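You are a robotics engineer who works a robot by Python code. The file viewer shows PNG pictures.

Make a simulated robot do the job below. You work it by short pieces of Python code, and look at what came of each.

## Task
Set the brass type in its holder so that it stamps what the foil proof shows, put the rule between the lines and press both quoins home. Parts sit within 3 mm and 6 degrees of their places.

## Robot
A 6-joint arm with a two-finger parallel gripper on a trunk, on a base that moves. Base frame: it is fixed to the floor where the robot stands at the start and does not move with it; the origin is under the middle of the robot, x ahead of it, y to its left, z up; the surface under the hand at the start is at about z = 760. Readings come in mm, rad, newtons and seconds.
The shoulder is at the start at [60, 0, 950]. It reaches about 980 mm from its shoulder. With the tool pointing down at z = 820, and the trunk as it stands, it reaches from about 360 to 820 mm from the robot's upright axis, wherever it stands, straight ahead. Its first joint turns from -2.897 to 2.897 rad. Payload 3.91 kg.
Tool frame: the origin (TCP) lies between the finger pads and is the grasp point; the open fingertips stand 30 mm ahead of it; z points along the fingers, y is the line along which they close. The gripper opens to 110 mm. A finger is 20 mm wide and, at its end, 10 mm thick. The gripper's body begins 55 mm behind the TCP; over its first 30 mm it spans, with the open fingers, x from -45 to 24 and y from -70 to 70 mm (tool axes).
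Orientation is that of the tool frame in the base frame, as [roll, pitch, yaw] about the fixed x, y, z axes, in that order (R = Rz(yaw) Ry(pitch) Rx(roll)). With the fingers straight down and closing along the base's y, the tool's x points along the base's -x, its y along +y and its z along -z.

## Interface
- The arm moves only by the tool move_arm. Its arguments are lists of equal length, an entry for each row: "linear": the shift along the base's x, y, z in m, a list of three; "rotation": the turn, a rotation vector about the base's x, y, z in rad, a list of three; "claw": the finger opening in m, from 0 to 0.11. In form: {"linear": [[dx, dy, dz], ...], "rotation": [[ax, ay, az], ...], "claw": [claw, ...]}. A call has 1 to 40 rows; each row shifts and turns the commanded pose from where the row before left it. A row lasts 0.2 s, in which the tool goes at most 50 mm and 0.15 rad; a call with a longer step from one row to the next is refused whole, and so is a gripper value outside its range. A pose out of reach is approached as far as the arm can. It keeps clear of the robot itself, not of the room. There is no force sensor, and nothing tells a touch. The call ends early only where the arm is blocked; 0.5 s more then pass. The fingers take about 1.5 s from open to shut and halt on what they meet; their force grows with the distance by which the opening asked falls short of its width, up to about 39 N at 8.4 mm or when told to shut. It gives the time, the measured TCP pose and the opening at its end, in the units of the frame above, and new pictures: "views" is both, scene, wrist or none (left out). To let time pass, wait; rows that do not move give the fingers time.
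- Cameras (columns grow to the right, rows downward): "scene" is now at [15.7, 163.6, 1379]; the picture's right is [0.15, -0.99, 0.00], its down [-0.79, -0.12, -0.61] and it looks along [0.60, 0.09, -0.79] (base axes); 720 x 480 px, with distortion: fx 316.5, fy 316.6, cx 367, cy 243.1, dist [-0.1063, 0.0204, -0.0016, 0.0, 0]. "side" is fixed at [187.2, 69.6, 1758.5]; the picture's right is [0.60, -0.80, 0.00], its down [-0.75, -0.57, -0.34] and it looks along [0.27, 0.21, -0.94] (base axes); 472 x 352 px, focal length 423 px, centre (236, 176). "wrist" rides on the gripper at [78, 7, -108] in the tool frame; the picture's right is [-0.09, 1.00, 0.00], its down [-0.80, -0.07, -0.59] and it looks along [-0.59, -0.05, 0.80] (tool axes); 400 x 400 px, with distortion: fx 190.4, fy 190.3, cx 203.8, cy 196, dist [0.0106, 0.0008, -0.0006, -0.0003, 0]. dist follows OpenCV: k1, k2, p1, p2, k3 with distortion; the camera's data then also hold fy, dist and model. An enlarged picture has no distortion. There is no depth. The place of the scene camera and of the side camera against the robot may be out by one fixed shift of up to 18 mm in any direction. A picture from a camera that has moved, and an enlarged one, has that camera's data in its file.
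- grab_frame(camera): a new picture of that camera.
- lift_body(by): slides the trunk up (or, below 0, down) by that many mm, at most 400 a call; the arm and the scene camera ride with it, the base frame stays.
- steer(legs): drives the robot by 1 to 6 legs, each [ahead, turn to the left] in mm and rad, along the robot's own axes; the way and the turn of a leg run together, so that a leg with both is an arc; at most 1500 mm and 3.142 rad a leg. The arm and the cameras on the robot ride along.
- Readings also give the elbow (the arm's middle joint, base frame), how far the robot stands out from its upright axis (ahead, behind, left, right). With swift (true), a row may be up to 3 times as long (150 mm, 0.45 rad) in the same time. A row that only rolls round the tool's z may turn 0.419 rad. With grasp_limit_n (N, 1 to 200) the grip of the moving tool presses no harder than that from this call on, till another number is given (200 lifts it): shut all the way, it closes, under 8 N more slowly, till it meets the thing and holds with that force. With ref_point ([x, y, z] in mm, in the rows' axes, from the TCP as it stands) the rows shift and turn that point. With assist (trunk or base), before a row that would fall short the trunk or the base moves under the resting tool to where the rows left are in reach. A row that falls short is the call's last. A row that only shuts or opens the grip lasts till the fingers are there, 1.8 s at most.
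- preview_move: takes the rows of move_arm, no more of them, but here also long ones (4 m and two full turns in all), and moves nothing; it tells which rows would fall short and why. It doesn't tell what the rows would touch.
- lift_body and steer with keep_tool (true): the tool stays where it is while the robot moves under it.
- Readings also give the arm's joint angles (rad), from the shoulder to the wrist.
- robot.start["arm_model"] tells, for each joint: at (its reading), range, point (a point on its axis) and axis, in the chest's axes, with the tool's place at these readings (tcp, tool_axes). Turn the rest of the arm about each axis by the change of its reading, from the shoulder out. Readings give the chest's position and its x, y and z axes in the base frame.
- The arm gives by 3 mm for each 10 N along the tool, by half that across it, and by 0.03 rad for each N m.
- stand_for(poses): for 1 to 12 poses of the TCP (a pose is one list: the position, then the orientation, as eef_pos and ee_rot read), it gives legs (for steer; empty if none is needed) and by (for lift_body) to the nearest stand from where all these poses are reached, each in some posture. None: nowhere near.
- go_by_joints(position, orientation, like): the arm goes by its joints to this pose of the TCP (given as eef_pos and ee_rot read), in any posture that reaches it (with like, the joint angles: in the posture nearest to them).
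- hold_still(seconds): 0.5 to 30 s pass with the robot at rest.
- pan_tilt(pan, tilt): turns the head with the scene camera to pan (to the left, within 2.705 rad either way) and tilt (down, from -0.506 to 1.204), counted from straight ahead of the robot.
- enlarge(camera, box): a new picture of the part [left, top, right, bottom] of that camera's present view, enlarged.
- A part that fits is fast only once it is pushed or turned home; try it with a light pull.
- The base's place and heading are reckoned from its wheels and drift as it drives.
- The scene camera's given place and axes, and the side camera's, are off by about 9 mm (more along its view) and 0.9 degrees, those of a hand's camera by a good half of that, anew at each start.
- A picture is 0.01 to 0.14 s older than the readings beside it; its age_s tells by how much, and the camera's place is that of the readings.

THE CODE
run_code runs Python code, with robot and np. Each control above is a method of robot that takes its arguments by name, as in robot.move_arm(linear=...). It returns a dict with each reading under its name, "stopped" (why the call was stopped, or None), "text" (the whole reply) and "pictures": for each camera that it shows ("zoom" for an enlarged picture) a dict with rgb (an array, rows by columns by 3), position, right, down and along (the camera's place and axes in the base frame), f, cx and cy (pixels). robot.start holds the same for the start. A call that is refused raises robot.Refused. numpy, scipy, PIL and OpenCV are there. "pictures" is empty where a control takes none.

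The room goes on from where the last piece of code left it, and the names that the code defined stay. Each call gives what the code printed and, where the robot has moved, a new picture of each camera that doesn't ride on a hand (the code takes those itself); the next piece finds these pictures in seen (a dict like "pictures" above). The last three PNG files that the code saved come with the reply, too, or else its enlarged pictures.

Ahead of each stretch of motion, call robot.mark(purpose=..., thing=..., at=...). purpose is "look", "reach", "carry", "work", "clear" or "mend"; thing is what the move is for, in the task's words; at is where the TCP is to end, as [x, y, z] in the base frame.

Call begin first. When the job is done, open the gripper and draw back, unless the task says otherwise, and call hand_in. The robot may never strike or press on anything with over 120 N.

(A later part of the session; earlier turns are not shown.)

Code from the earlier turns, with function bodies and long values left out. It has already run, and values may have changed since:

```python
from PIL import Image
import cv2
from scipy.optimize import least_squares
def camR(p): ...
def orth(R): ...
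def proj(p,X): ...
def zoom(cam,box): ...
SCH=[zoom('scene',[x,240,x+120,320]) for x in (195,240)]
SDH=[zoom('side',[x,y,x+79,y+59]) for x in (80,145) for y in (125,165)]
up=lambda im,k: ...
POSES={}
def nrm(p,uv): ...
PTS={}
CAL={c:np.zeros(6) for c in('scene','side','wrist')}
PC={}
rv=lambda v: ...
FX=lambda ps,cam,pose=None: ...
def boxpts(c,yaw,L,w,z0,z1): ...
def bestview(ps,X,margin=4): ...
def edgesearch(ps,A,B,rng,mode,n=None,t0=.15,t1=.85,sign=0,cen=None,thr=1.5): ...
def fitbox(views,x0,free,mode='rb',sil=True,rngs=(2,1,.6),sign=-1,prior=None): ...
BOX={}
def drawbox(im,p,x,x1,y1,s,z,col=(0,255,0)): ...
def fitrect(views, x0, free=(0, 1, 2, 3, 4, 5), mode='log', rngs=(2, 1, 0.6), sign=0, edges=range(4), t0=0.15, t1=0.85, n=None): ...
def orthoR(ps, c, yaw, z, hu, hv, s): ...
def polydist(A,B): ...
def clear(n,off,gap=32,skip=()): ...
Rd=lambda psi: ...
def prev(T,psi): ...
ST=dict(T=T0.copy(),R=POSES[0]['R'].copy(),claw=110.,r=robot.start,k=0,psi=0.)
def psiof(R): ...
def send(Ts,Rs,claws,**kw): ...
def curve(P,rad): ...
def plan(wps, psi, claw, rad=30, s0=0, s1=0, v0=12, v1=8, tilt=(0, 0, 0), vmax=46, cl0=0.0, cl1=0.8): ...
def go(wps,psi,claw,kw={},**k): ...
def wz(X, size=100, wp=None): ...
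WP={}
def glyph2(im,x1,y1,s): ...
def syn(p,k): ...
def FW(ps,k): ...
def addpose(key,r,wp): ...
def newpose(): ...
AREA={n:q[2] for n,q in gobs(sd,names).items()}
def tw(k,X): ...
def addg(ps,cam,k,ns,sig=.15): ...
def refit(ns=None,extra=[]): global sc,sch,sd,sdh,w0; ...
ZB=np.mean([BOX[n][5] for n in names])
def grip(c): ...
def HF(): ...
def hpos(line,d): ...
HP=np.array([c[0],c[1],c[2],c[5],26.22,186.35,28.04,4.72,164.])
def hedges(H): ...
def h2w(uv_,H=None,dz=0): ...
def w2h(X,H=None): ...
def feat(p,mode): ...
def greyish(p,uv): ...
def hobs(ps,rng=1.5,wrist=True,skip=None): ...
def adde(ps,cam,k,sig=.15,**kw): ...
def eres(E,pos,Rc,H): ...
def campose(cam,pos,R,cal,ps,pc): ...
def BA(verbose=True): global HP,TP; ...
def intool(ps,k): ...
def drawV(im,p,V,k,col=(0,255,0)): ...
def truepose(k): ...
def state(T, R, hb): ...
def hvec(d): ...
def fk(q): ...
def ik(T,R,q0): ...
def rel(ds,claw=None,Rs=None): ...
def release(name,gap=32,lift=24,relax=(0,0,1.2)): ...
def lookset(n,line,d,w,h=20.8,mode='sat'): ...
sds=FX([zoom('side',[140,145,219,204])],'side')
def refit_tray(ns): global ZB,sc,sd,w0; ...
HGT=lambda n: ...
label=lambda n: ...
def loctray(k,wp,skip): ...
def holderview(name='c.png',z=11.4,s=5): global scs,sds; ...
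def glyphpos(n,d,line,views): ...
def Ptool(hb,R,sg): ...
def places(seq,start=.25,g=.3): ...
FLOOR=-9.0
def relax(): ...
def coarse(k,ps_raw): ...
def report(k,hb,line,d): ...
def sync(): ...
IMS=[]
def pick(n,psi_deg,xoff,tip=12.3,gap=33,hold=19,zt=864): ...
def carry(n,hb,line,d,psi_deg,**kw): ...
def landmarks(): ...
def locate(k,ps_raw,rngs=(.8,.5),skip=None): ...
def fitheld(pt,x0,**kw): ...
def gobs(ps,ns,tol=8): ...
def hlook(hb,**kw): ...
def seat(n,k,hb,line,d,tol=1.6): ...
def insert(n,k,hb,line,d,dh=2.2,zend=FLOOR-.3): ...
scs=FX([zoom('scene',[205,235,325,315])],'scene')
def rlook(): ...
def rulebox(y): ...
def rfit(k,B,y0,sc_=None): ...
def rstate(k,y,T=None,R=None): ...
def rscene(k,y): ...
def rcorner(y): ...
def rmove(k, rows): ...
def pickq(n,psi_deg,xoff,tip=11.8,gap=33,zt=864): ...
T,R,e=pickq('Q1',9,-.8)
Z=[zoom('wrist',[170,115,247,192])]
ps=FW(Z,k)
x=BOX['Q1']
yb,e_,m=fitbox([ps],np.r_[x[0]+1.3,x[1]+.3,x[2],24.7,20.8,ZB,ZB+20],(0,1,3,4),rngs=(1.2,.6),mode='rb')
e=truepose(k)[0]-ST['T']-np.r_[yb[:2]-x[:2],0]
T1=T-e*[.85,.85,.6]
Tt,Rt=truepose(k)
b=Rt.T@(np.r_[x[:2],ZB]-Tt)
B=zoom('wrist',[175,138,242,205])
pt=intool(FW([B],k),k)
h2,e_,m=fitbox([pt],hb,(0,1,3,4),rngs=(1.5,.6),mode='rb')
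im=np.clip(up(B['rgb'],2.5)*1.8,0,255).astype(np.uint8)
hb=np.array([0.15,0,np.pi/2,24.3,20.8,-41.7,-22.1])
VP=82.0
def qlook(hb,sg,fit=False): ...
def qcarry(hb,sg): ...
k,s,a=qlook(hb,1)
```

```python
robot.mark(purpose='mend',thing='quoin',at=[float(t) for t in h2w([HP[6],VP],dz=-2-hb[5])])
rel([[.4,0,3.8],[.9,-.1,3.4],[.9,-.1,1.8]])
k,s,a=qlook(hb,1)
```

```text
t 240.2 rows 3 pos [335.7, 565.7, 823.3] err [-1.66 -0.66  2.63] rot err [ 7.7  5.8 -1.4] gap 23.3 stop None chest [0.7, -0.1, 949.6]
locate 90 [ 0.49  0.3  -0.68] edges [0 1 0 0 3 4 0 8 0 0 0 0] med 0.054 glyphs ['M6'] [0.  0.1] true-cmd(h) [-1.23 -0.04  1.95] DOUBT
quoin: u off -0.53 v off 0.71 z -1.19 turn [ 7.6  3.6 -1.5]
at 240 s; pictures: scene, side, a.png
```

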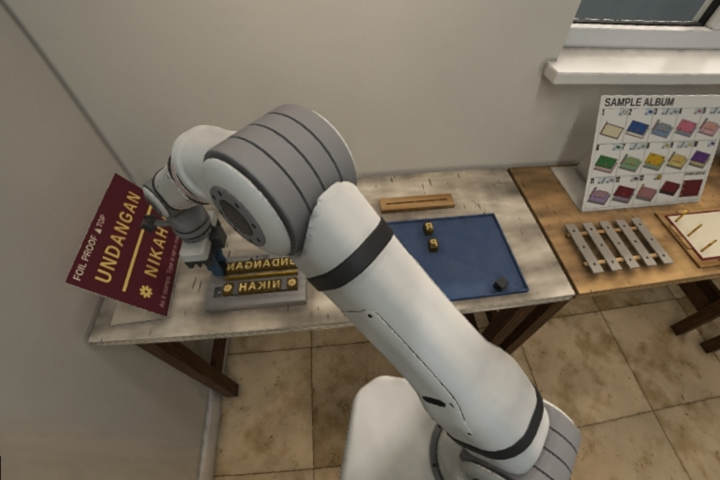

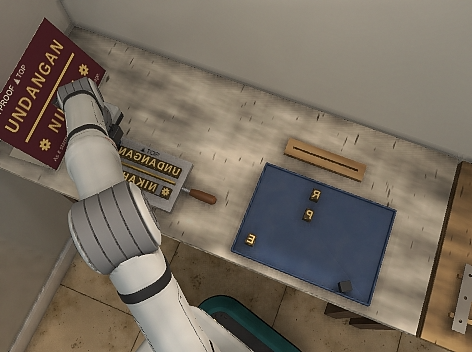

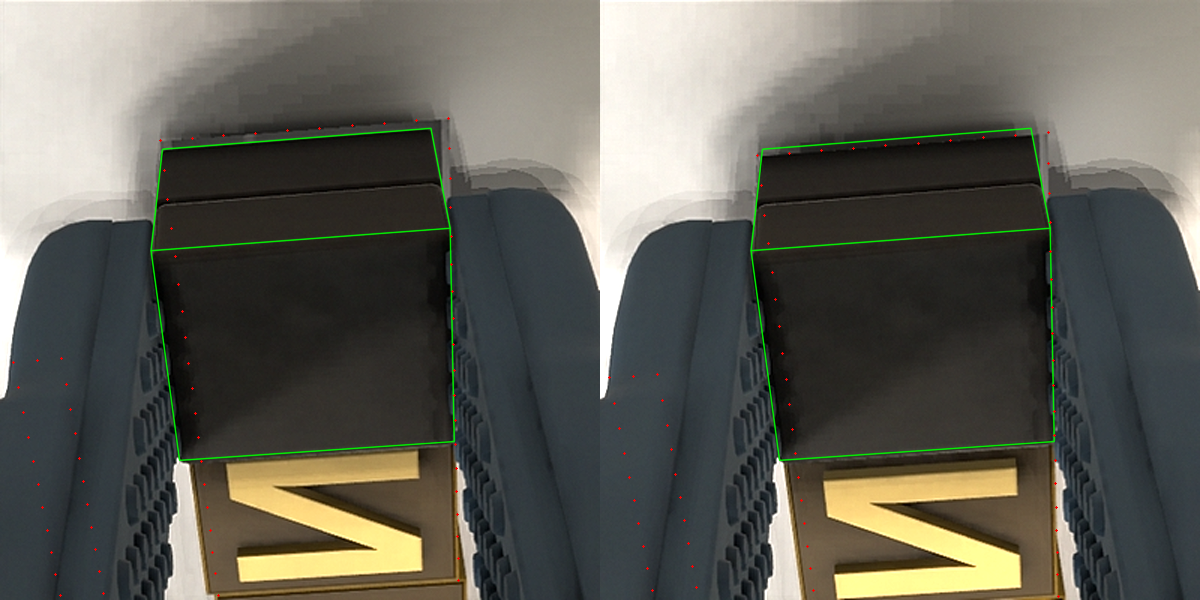

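```python
hb=np.array([-.35,0,np.pi/2,24.4,20.8,-42.6,-23.0])
robot.mark(purpose='work',thing='quoin',at=[float(t) for t in h2w([HP[6],VP],dz=FLOOR-hb[5])])
rel([[.5,-.2,-2.5],[.5,-.2,-6],[.5,-.2,-9.5],[.5,-.2,-12.9]])
k,s,a=qlook(hb,1)
B=zoom('wrist',[175,138,242,205]);pt=intool(FW([B],k),k);print(fitheld(pt,hb))
p=FX([zoom('scene',[185,225,305,305])],'scene');Image.fromarray(np.clip(p[0]['rgb']*1.6,0,255).astype(np.uint8)).save('b.png')
```

```text
t 241.2 rows 4 pos [337.6, 565.3, 814.7] err [-0.29 -1.    6.93] rot err [ 7.7  5.8 -1.4] gap 23.3 stop None chest [-0.1, 0.1, 950.5]
locate 91 [-0.96  0.38 -0.17] edges [0 0 0 0 3 5 0 7 0 0 0 0] med 0.024 glyphs ['L6', 'M6'] [0.2 0.2 0.1 0.2] true-cmd(h) [-1.37 -0.27  6.76] DOUBT
quoin: u off -0.18 v off -0.22 z -10.18 turn [ 7.7  3.5 -1.3]
(array([ -0.3838,   0.0113,   1.5708,  24.4   ,  20.8   , -42.5927, -22.9927]), np.float64(0.19810240249332553), 26)
at 241 s; pictures: scene, side, a.png, b.png
```

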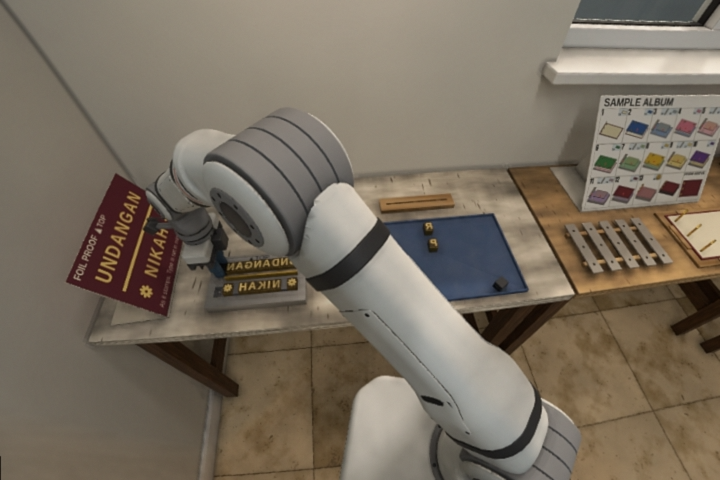

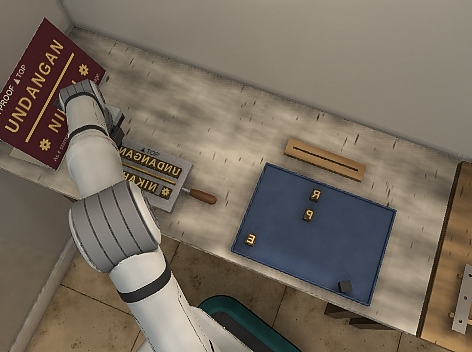

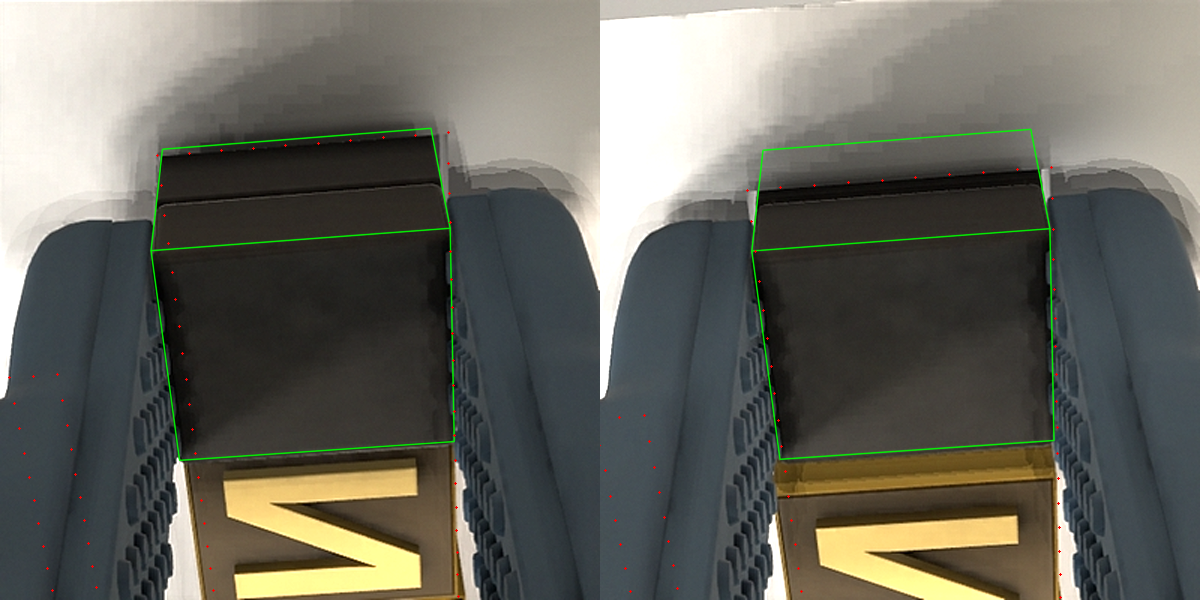

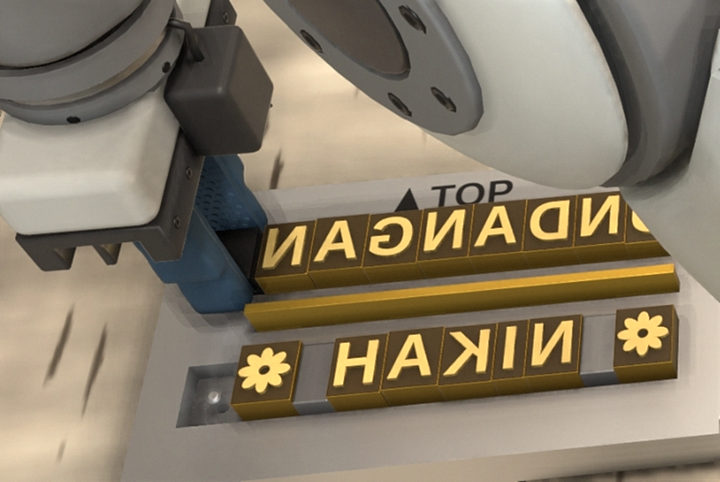

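```python
rel([[.1,0,-3.0]])
k,s1,a=qlook(hb,1)
rel([[0,0,4],[0,0,7.9],[0,0,10.0]])
k,s2,a=qlook(hb,1);print('rise',s2[2]-s1[2])
B=zoom('wrist',[175,138,242,205]);pt=intool(FW([B],k),k);print(fitheld(pt,hb))
```

```text
t 241.6 rows 1 pos [337.6, 565.3, 814.7] err [-0.39 -1.03  9.93] rot err [ 7.7  5.8 -1.4] gap 23.3 stop None chest [-0.2, -0.1, 950.4]
locate 92 [-1.    0.3  -0.33] edges [0 0 0 0 3 5 0 7 0 0 0 0] med 0.02 glyphs ['L6', 'M6'] [0.3 0.3 0.  0.2] true-cmd(h) [-1.54 -0.33  9.6 ] DOUBT
quoin: u off -0.24 v off -0.28 z -10.35 turn [ 7.8  3.5 -1.3]
t 242.4 rows 3 pos [337.6, 565.3, 814.7] err [-0.39 -1.03 -0.07] rot err [ 5.1  4.1 -1.4] gap 23.3 stop None chest [-1.2, 0.3, 950.0]
locate 93 [-0.88  0.71  0.26] edges [0 0 0 0 3 4 0 7 0 0 0 0] med 0.027 glyphs ['L6', 'M6'] [0.  0.1 0.  0.1] true-cmd(h) [-1.31  0.03  0.2 ] DOUBT
quoin: u off -0.00 v off 0.01 z -9.75 turn [ 5.8  3.2 -1.2]
rise 0.5972695540905306
(array([ -0.3513,  -0.0168,   1.5708,  24.4   ,  20.8   , -42.5926, -22.9926]), np.float64(0.10427834375602625), 26)
at 242 s; pictures: scene, side, a.png
```

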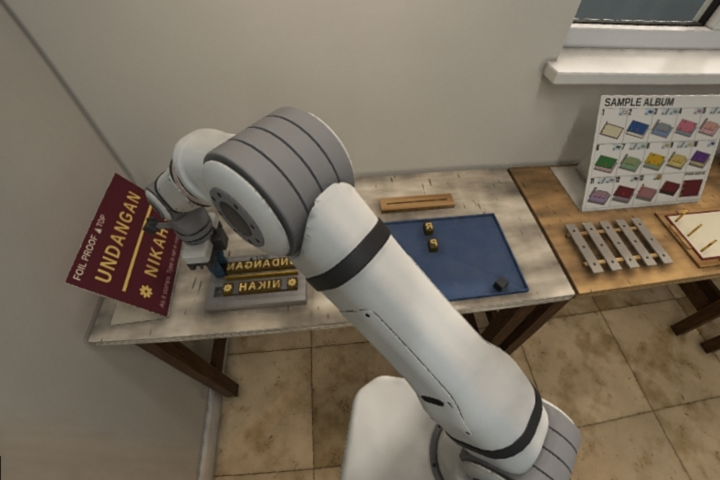

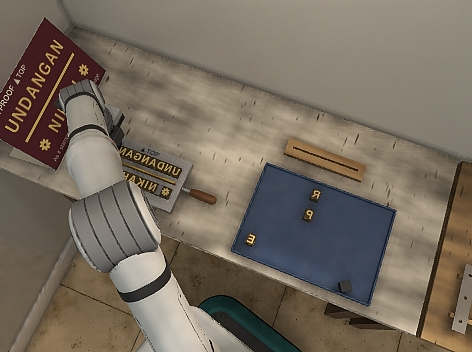

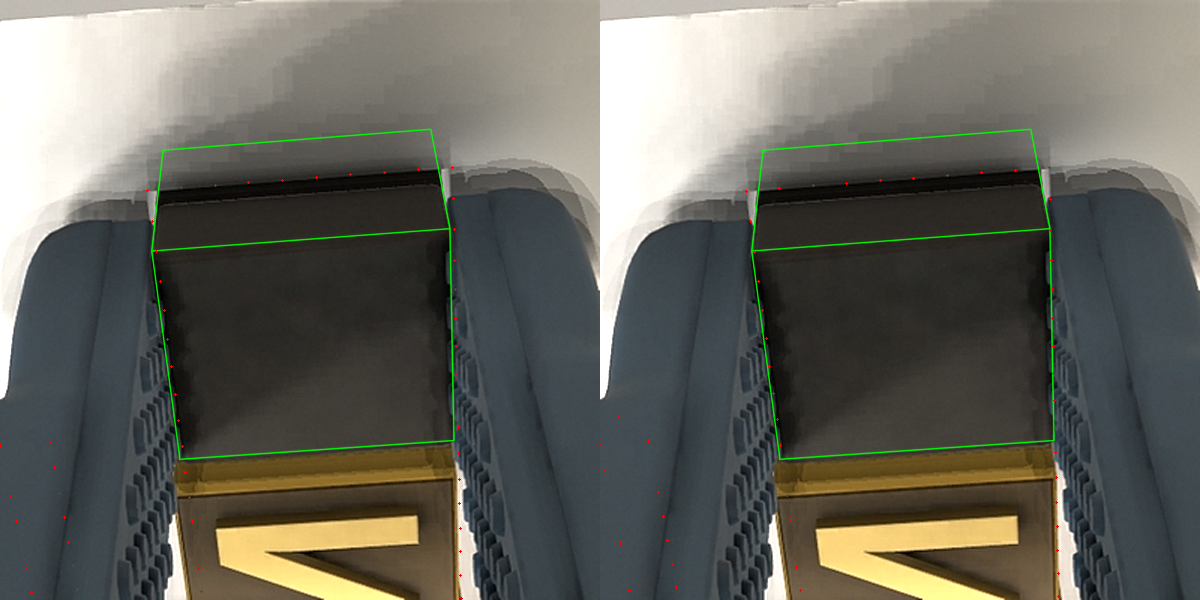

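```python
rel([[0,0,2.2]])
k,s3,a=qlook(hb,1);print('rise',s3[2]-s2[2])
print(np.abs(IMS[-1].astype(float)-IMS[-2]).mean())
```

```text
t 242.8 rows 1 pos [337.7, 565.3, 814.7] err [-0.29 -1.03 -2.27] rot err [ 5.1  4.1 -1.4] gap 23.4 stop None chest [-1.1, 0.5, 950.1]
locate 94 [-0.94  0.78  0.37] edges [0 0 0 0 3 4 0 6 0 0 0 0] med 0.037 glyphs ['L6', 'M6'] [-0.   0.1  0.   0. ] true-cmd(h) [-1.25  0.09 -1.9 ] DOUBT
quoin: u off 0.05 v off 0.06 z -9.64 turn [ 5.7  3.3 -1.3]
rise 0.10795255949608418
7.406303703703704
at 243 s; pictures: scene, side, a.png
```

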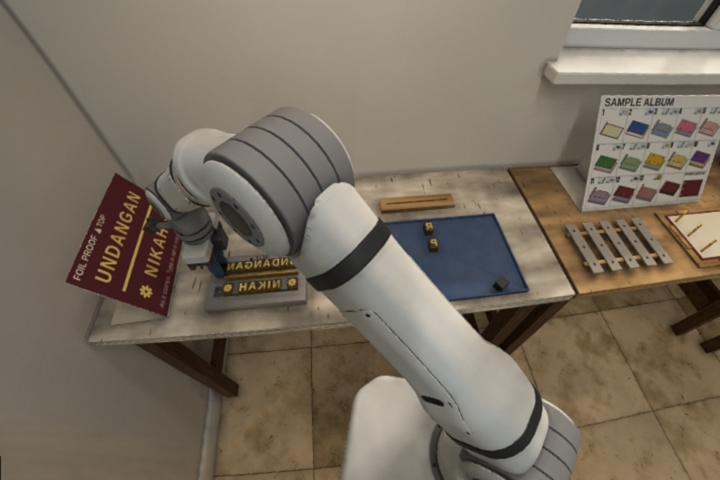

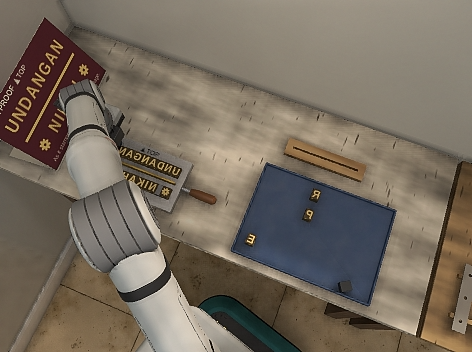

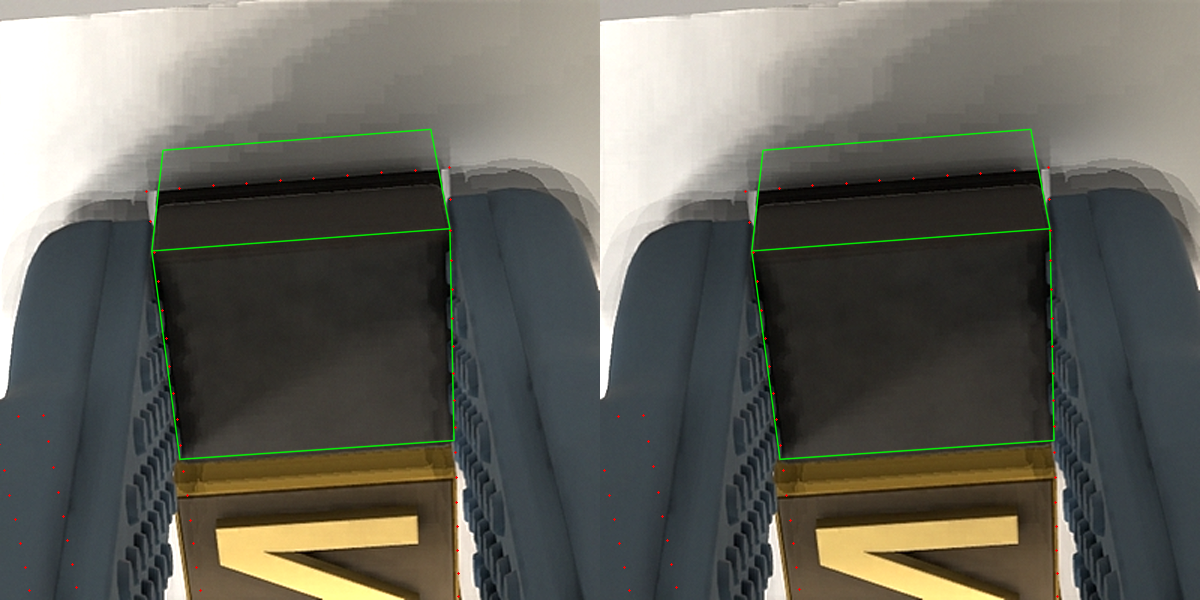

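```python
release('quoin',gap=29.5,relax=(0,0,-2.5),lift=26)
def pickq(n,psi_deg,xoff,tip=11.8,gap=33,zt=864):
    x=BOX[n];psi=x[2]+np.pi/2+np.pi*np.round((np.radians(psi_deg)-x[2]-np.pi/2)/np.pi);R=Rd(psi)
    T=np.r_[x[:2],ZB+tip+30]-R[:,0]*xoff
    robot.mark(purpose='reach',thing='quoin',at=[float(t) for t in T])
    go([np.r_[ST['T'][:2],zt],np.r_[T[:2],zt],np.r_[T[:2],ZB+19.6+7+30]],psi,gap,s0=5,s1=12,v0=18,v1=5)
    k,wp=newpose();loctray(k,wp,None);Z=[zoom('wrist',[170,115,247,192])];ps=FW(Z,k)
    yb,e,m=fitbox([ps],np.r_[x[:3],24.5,20.8,ZB,ZB+19.8],(0,1,2),rngs=(3,1.2,.6));print('seen at',(yb[:3]-x[:3]).round(3),e,m)
    im=np.clip(up(Z[0]['rgb'],1.5)*2,0,255).astype(np.uint8);drawV(im,ps[0],boxpts(yb[:2],*yb[2:]),1.5);Image.fromarray(im).save('b.png')
    e=truepose(k)[0]-ST['T']-np.r_[yb[:2]-x[:2],0];print('err',e)
    return T,R,e,yb
BOX['Q2'][2]=np.radians(-44)
T,R,e,yb=pickq('Q2',-133,-.5);holderview();print(ST['r']['joint angles'],ST['r']['robot x, y, heading'])
```

```text
t 244.3 rows 4 pos [335.3, 565.2, 840.8] err [-2.69 -1.13  0.33] rot err [ 5.1  4.1 -1.4] gap 29.4 stop None chest [-1.0, 0.4, 950.2]
t 248.3 rows 18 pos [400.5, -60.9, 824.2] err [-1.98 -0.83  1.39] rot err [ 4.  -0.2 -6.8] gap 32.3 stop None chest [-1.0, 0.2, 950.3]
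seen at [-0.576 -1.237 -0.011] 0.048302488869390287 46
err [-1.4042  0.4053  1.3858]
[0.176, 0.23, 0.0, 2.388, 0.009, 0.52, 2.161] [1.1, -2.8, -0.001]
at 248 s; pictures: scene, side, b.png, c.png
```

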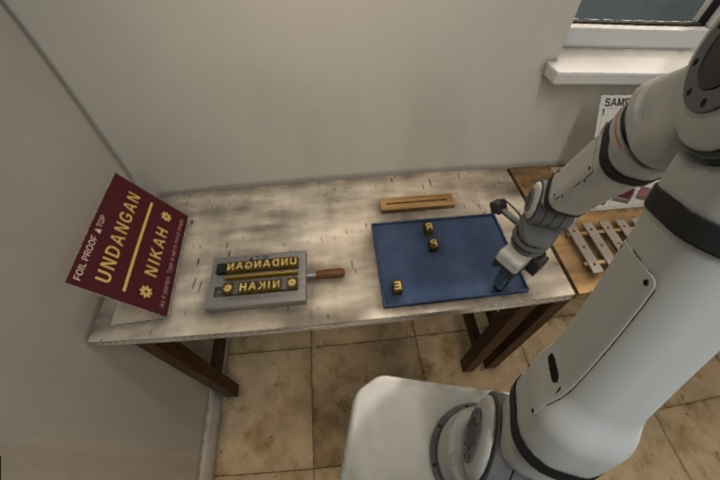

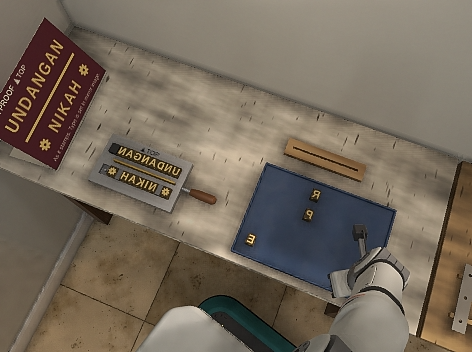

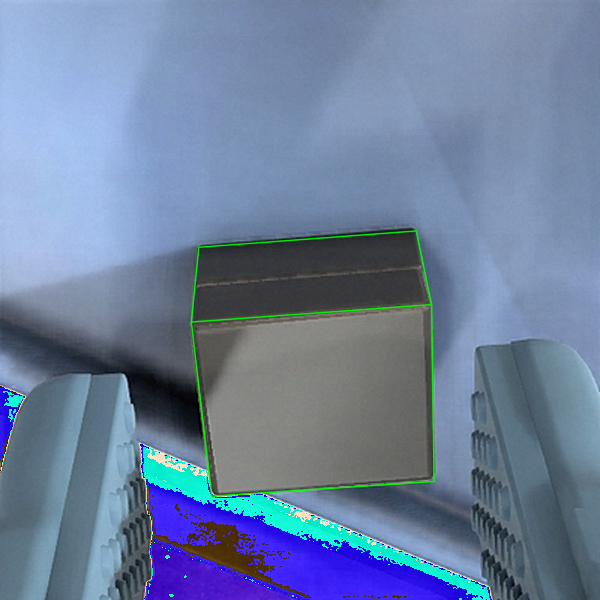

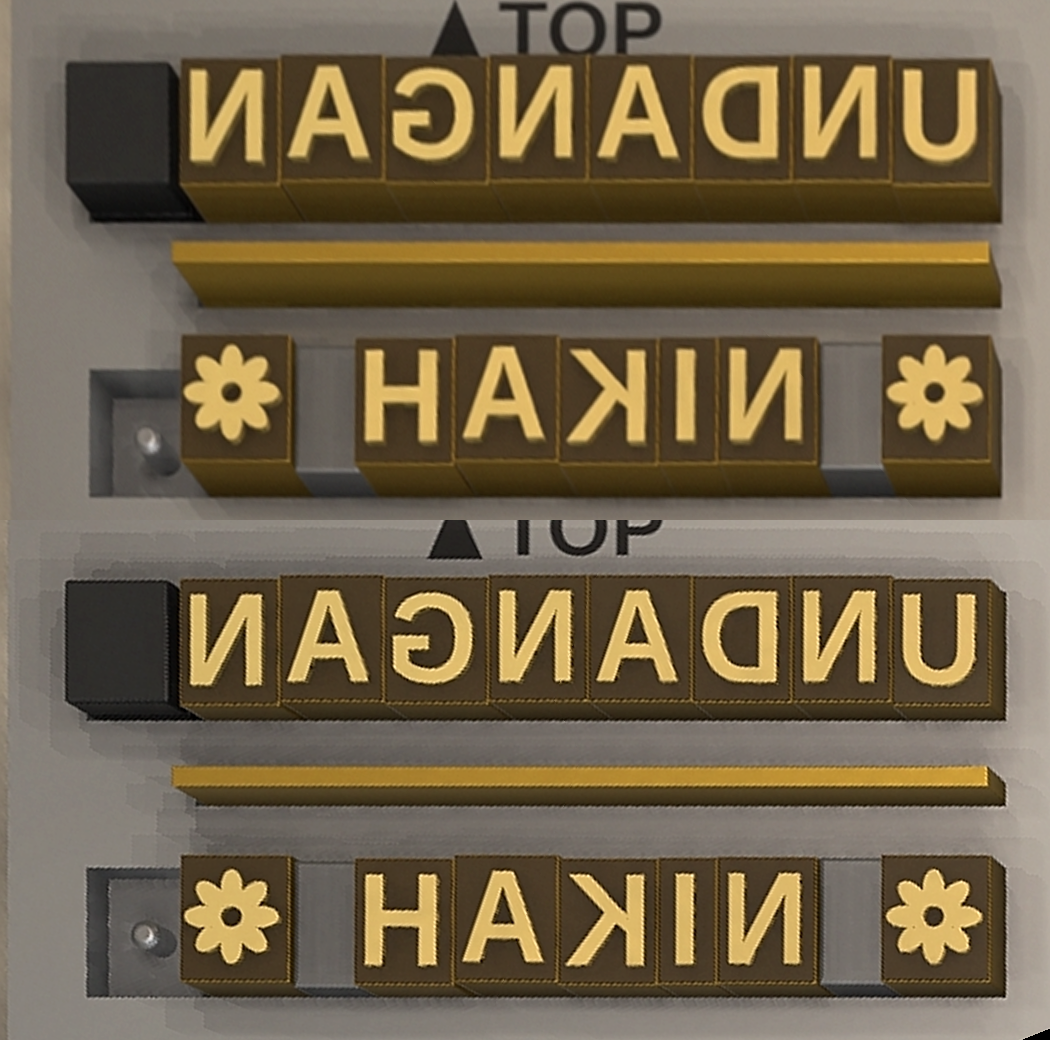

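```python
T1=T-e*[.85,.85,.6];send([T1+[0,0,8],T1+[0,0,2.5],T1,T1],[R]*4,[33,33,33,0])
k,wp=newpose();Tt,Rt=truepose(k);b=Rt.T@(np.r_[BOX['Q2'][:2],ZB]-Tt);print(b)
B=zoom('wrist',[175,138,242,205]);pt=intool(FW([B],k),k)
hb=np.array([b[0],0,np.pi/2,24.2,20.8,-b[2],-b[2]+19.8])
h2,e_,m=fitbox([pt],hb,(0,1,3),rngs=(2,.6),mode='rb');print(h2,e_,m)
im=np.clip(up(B['rgb'],2.5)*1.8,0,255).astype(np.uint8);drawV(im,pt[0],boxpts(h2[:2],*h2[2:]),2.5);Image.fromarray(im).save('b.png')
assert 22.5<ST['r']['finger_gap']<25
hb=h2.copy();hb[1]=0
k,s,a=qcarry(hb,-1)
```

```text
t 249.8 rows 4 pos [402.9, -60.9, 808.0] err [-0.77 -0.49  0.82] rot err [ 2.6 -1.7 -4.9] gap 23.8 stop None chest [-1.0, 0.2, 950.2]
[-0.2863 -0.834  41.7863]
[ -0.0222  -0.1035   1.5708  24.039   20.8    -41.7863 -21.9863] 0.09344265150776176 46
t 254.0 rows 19 pos [282.3, 552.2, 827.7] err [-0.06  0.15 -0.2 ] rot err [ 0.   3.7 -6.5] gap 23.7 stop None chest [-1.1, 0.3, 950.3]
locate 97 [ 1.68 -1.62 -2.67] edges [0 3 0 8 3 4 0 1 0 0 0 0] med 0.096 glyphs ['L7', 'M5'] [ 0.6 -1.1 -0.7 -0.4] true-cmd(h) [ 1.17 -1.85 -2.87] DOUBT
quoin: u off 1.00 v off -0.85 z 1.13 turn [-0.1  4.  -8. ]
at 254 s; pictures: scene, side, b.png, a.png
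```

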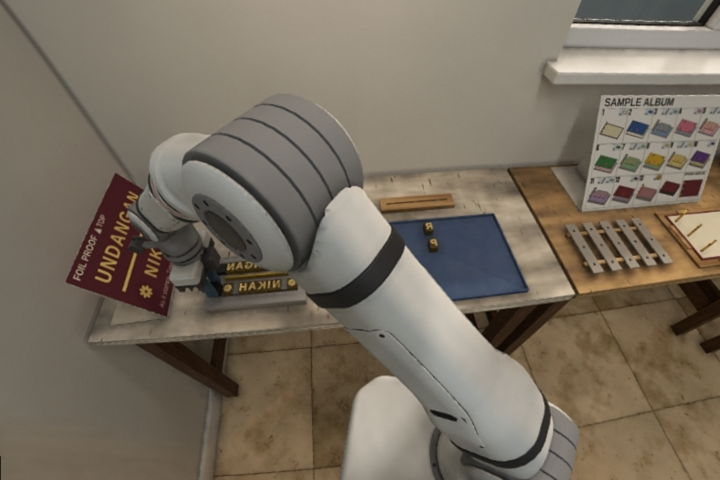

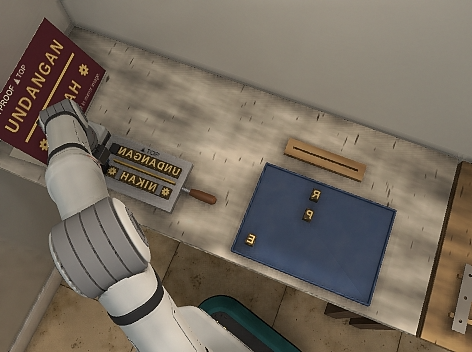

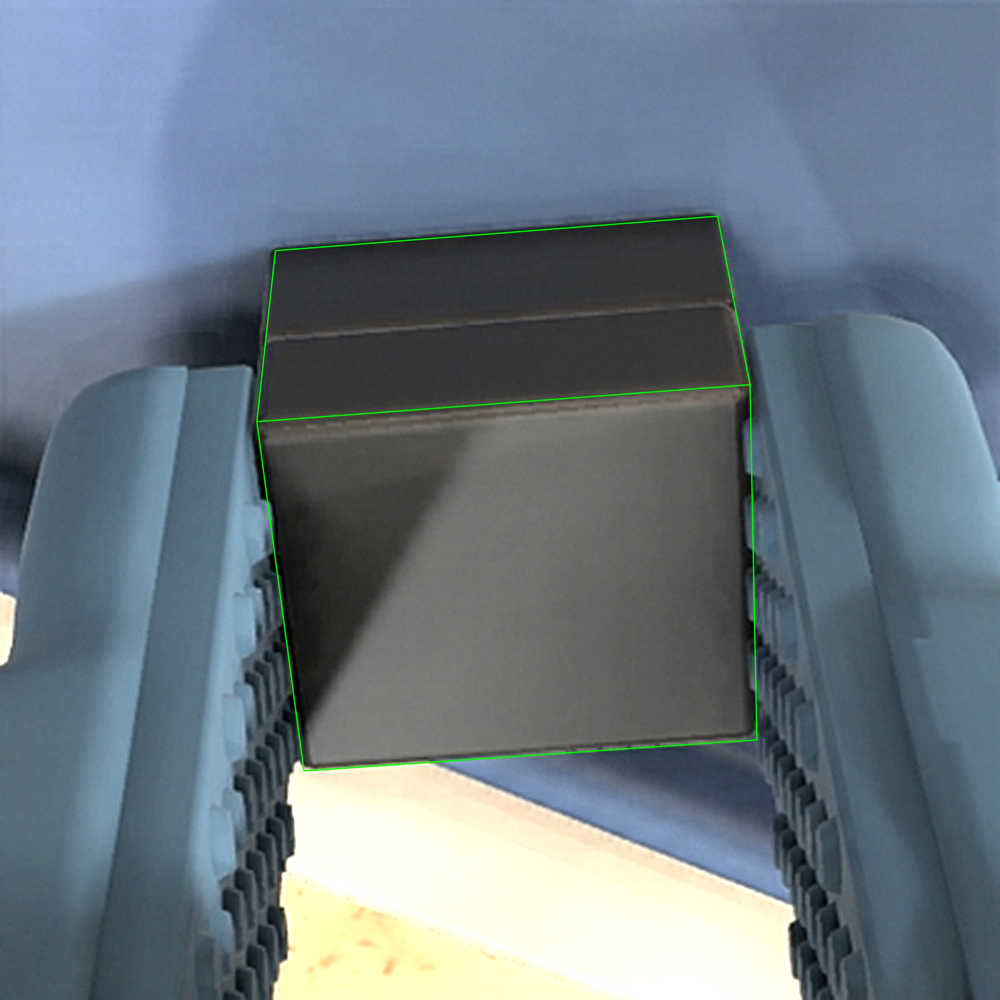

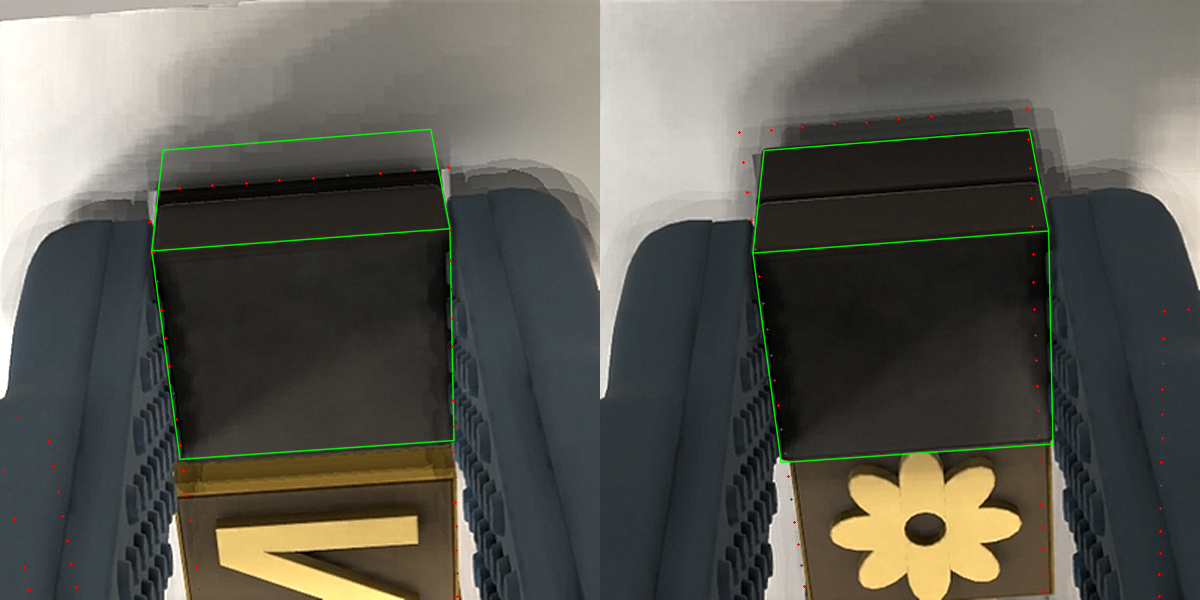

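```python
OX,e_,m=fitrect([sds,FX(SDH,'side'),FX(SCH,'scene')],[HP[0],HP[1],HP[2],133,218.5,HP[3]],free=(0,1,3,4),rngs=(2.5,1,.5),mode='log');print(w2h(np.r_[OX[:2],OX[5]]),OX[3:5],e_,m)
cR=h2w([0,-93+81.55+.2]);RS,e_,m=fitrect([sds,scs],[cR[0],cR[1],HP[2],3.95,163,HP[3]+13.35],free=(0,1,2,4),rngs=(1,.5),mode='log');print(w2h(np.r_[RS[:2],RS[5]]),RS[2:5],e_,m)
k=ST['k'];PC[k]=np.zeros(6);wp=FW([WP[k]],k)[0]
ZQ=wz([h2w([a,b]) for a in(-66,-45,-28,0,28,50) for b in(40,70,93,109)],wp=wp,size=100)
im=np.clip(orthoR(FW(ZQ,k),h2w([0,70])[:2],HP[2],HP[3],72,45,7)*1.5,0,255).astype(np.uint8)
def hline(im,a,b): cv2.line(im,(int(round((45+70-a[1])*7)),int(round((72-a[0])*7))),(int(round((45+70-b[1])*7)),int(round((72-b[0])*7))),(255,0,0),1)
for ax,val,a_,b_,sg in hedges(HP): hline(im,*([(val,a_),(val,b_)] if ax==0 else [(a_,val),(b_,val)]))
V=w2h(boxpts(OX[:2],OX[2],OX[3],OX[4],0,OX[5]))[:4]
for i in range(4): hline(im,V[i],V[(i+1)%4])
Image.fromarray(im).save('a.png')
```

```text
[-0.0088 -0.0124  0.    ] [131.9478 218.0885] 0.025956364008373096 672
[  0.3587 -11.6205  13.35  ] [  0.2674   3.95   162.7962] 0.03770975061240328 272
at 254 s; pictures: a.png
```

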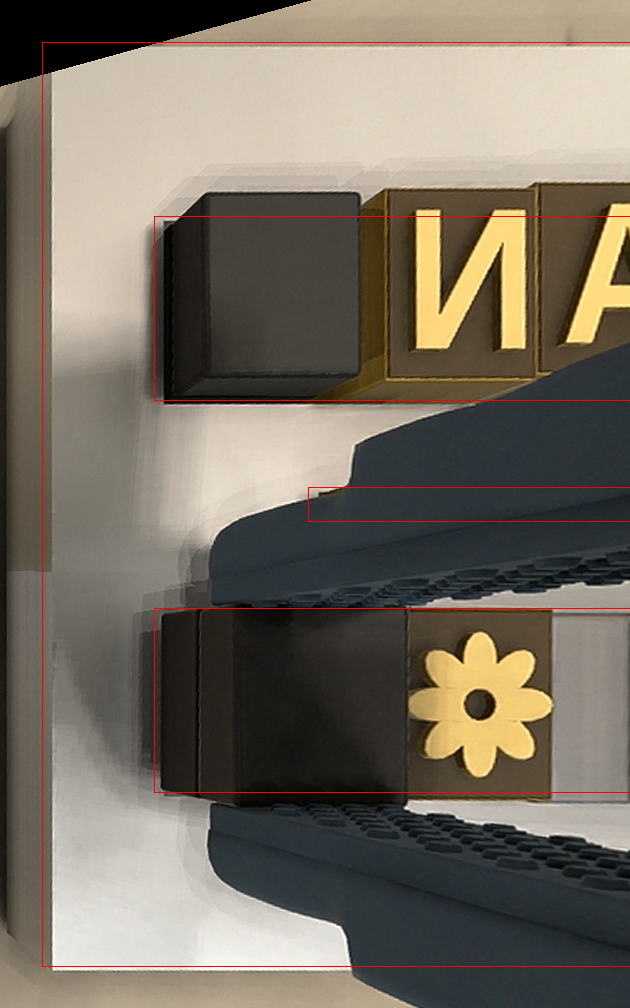

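```python
OE=[(1,OX[4]/2,-62,62),(0,-OX[3]/2,72,105),(0,OX[3]/2,55,100),(1,HP[5]/2,17,39),(0,HP[6]-HP[4]/2,75,91)]
def loc2(k,raw_ps,p_init):
    PC[k]=np.r_[p_init,0,0,0];P=POSES[k];p0=.3*(P['cT']-P['T'])
    for rng in(2,.8,.4):
        ps=FW(raw_ps,k);raw=ps[0]['raw'];N=[];ED=[]
        for j,(ax,val,a,b) in enumerate(OE):
            if j>2 and rng>1: continue
            mk=lambda t:h2w([val,t] if ax==0 else [t,val])
            for m in edgesearch(ps,mk(a),mk(b),rng,'lin',n=12,t0=0,t1=1,thr=4): N.append([*nrm(m[0],m[2]),1]);ED.append((ax,val,j))
        N=np.array(N);ED=np.array(ED)
        g={n:q for n,q in gobs(ps,['L7','M6'],tol=3).items() if .96<q[2]/AREA[n]<1.1} if rng<1 else {}
        if g: G=np.array([(np.r_[q[:2],PTS['g'+n][2]]-ps[0]['position'])@orth(camR(ps[0])) for n,q in g.items()]);G=G[:,:2]/G[:,2:];X=np.array([PTS['g'+n] for n in g])
        def res(pc):
            pos,Rc=campose('wrist',raw['position'],orth(camR(raw)),CAL,P,pc);d=N@Rc.T;h=w2h(pos+d*((HP[3]-pos[2])/d[:,2])[:,None])
            z=(np.where(ED[:,0]==0,h[:,0],h[:,1])-ED[:,1])/(.8 if rng>1 else .2);gg=[]
            if g: c=(X-pos)@Rc;gg=((c[:,:2]/c[:,2:]-G)*c[:,2:]/.25).ravel()
            return np.r_[np.sign(z)*np.sqrt(np.log1p(z*z))*(.8 if rng>1 else .2)/.15,gg,(pc[:3]-p0)/1.,pc[3:]/.001]
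        s=least_squares(res,PC[k],x_scale=[1,1,1,.003,.003,.003]);PC[k]=s.x
    print('loc2',PC[k][:3].round(2),np.bincount(ED[:,2].astype(int)),'med',np.median(np.abs(s.fun[:len(N)]*.15)).round(3),list(g),(s.fun[len(N):-6]*.25).round(2),'true-cmd',(rv([0,0,-HP[2]])@(truepose(k)[0]-P['cT'])).round(2))
def qlook2(hb,sg,p_init):
    k,wp=newpose();ZQ=wz([h2w([a,b]) for a in(-66,-45,-28,0,28,66) for b in(60,80,93,109)],wp=wp,size=100);loc2(k,ZQ,p_init)
    s,a=state(*truepose(k),hb);print('quoin: u off %.2f v off %.2f z %.2f'%(s[0]-sg*HP[6],s[1]-VP,s[2]),'turn',(a*1e3).round(1))
    B=zoom('wrist',[175,138,242,205]);im=np.clip(up(B['rgb'],1.5)*1.8,0,255).astype(np.uint8);drawV(im,intool(FW([B],k),k)[0],boxpts(hb[:2],*hb[2:]),1.5);pw=FW([B],k)[0]
    for ax,val,a_,b_,_ in hedges(HP):
        Q=h2w([[val,t] if ax==0 else [t,val] for t in np.linspace(a_,b_,int((b_-a_)/3)+2)]);Q=Q[(Q-pw['position'])@pw['along']>20]
        for q in (proj(pw,Q)+.5)*1.5-.5:
            if (np.abs(q)<2000).all(): cv2.circle(im,(int(round(q[0])),int(round(q[1]))),1,(255,0,0),-1)
    IMS.append(im);Image.fromarray(np.hstack(IMS[-2:])).save('a.png')
    return k,s-[sg*HP[6],VP,0],a
hb=np.array([-.2,0,np.pi/2,24.3,20.8,-42.15,-22.4])
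k,s,a=qlook2(hb,-1,hvec([.5,1.3,0]))
assert abs(s[0]-.35)<.7 and abs(s[1]-2.3)<.8
d=np.array([-s[0],-s[1]-.25,-s[2]+1.0]);R1=rv([0,0,-a[2]])@ST['R']
rel([d*[.8,.8,.4],d],Rs=[R1,R1]);ST['psi']=psiof(R1)
k,s,a=qlook2(hb,-1,np.zeros(3))
```

```text
loc2 [ 0.16  1.46 -0.05] [12 12 12 12 12] med 0.016 ['L7'] [0.01 0.12] true-cmd [ 0.51  1.53 -0.24]
quoin: u off 0.36 v off 2.33 z 3.39 turn [-0.4  3.7 -8. ]
t 254.9 rows 2 pos [282.3, 551.4, 826.6] err [-0.4   1.93  1.09] rot err [-1.   3.5 -5.5] gap 23.7 stop None chest [-1.1, 0.3, 950.2]
loc2 [-0.27 -0.45 -0.36] [11 12 12 12 12] med 0.008 ['L7'] [0.03 0.1 ] true-cmd [-0.26  1.61  0.74]
quoin: u off -0.75 v off -0.17 z 1.98 turn [-0.4  3.1  0.7]
at 255 s; pictures: scene, side, a.png
```

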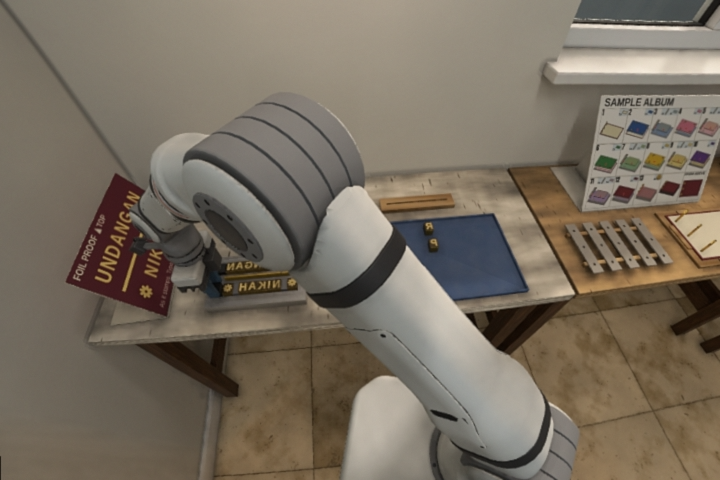

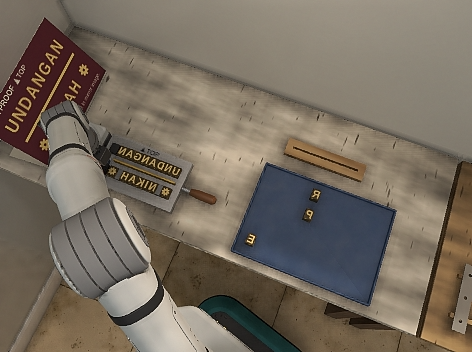

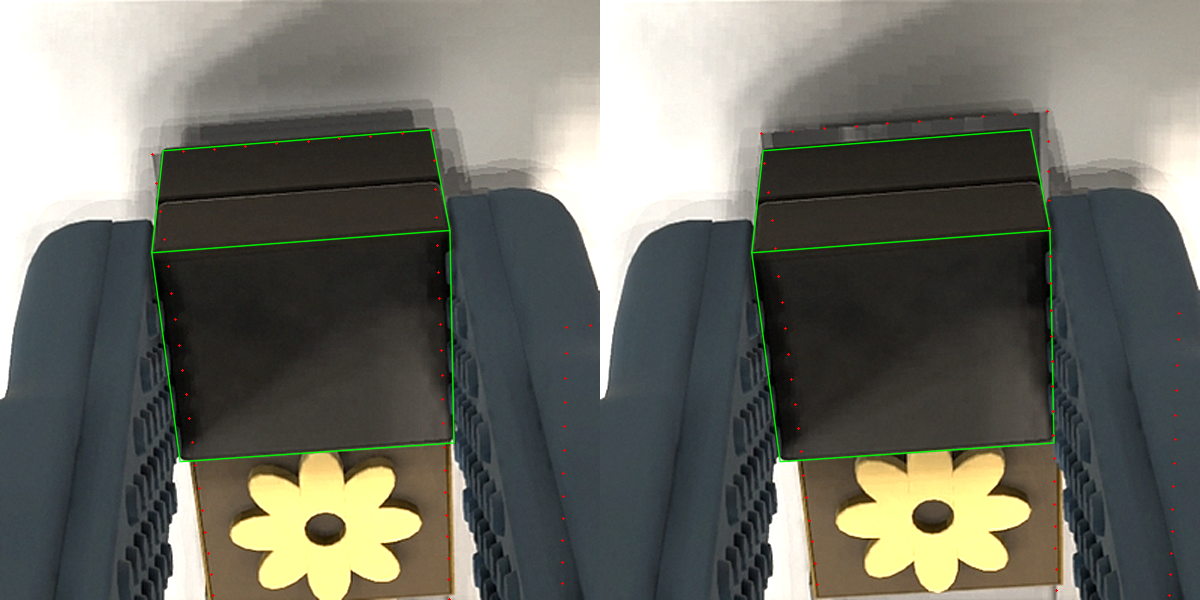

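```python
rel([[.8,0,-1.0],[.8,0,-4.2]])
k,s,a=qlook2(hb,-1,np.zeros(3))
```

```text
t 255.4 rows 2 pos [284.0, 551.4, 822.9] err [0.52 1.72 1.59] rot err [ 2.7  1.4 -7.5] gap 23.7 stop None chest [-1.1, 0.2, 950.3]
loc2 [-0.46 -0.8   0.78] [12 12 12 12 12] med 0.011 ['L7'] [0.06 0.1 ] true-cmd [0.3  0.87 2.38]
quoin: u off 0.66 v off -0.79 z -0.58 turn [2.5 2.  0.7]
at 255 s; pictures: scene, side, a.png
```

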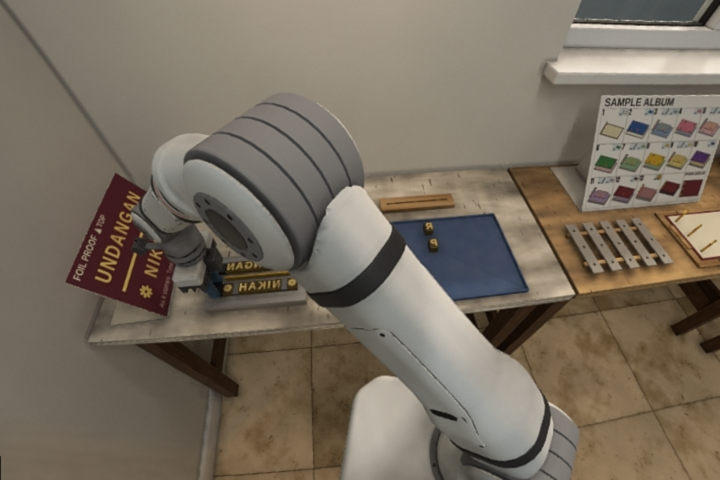

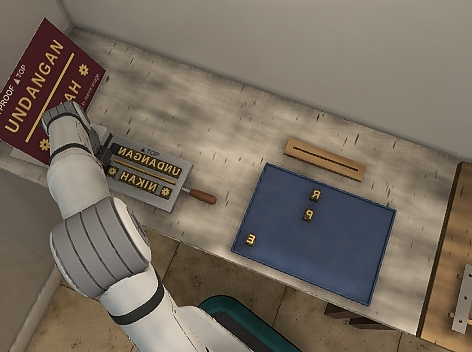

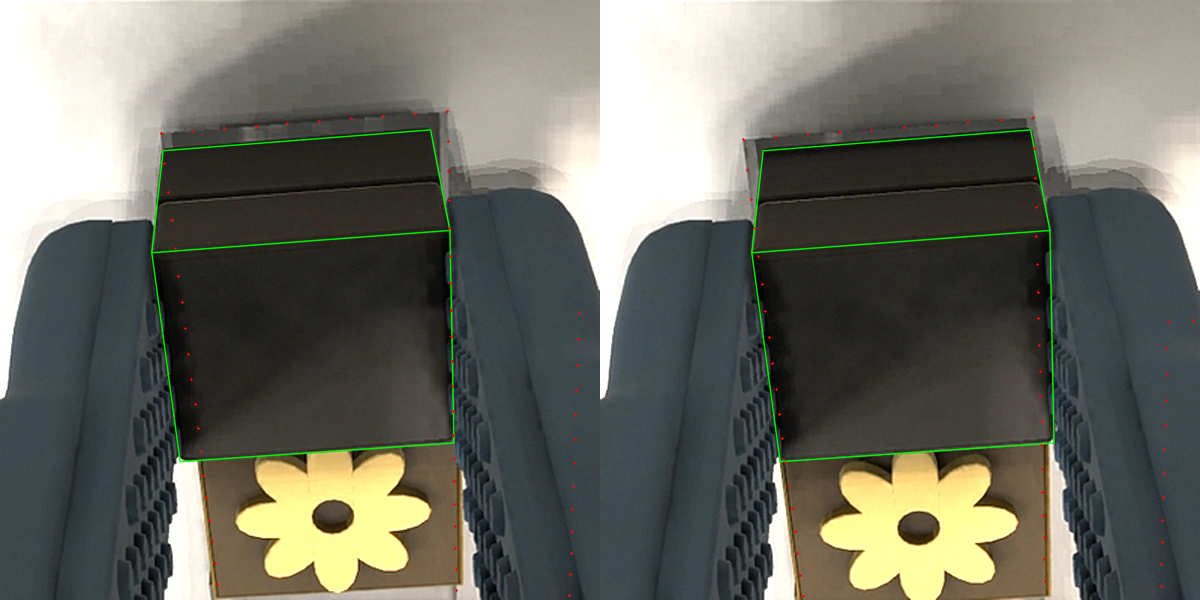

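```python
rel([[-.55,.65,.8],[-.55,.65,-1.6]])
k,s,a=qlook2(hb,-1,np.zeros(3))
```

```text
t 256.2 rows 2 pos [282.8, 551.5, 820.0] err [0.03 1.34 0.29] rot err [ 1.2  3.  -7.5] gap 23.7 stop None chest [-1.0, 0.5, 950.2]
loc2 [ 0.03 -0.31  0.97] [10 12 12 12 12] med 0.01 ['L7'] [0.03 0.1 ] true-cmd [0.32 0.98 1.27]
quoin: u off 0.06 v off -0.08 z -3.29 turn [1.3 3.7 0.6]
at 256 s; pictures: scene, side, a.png
```

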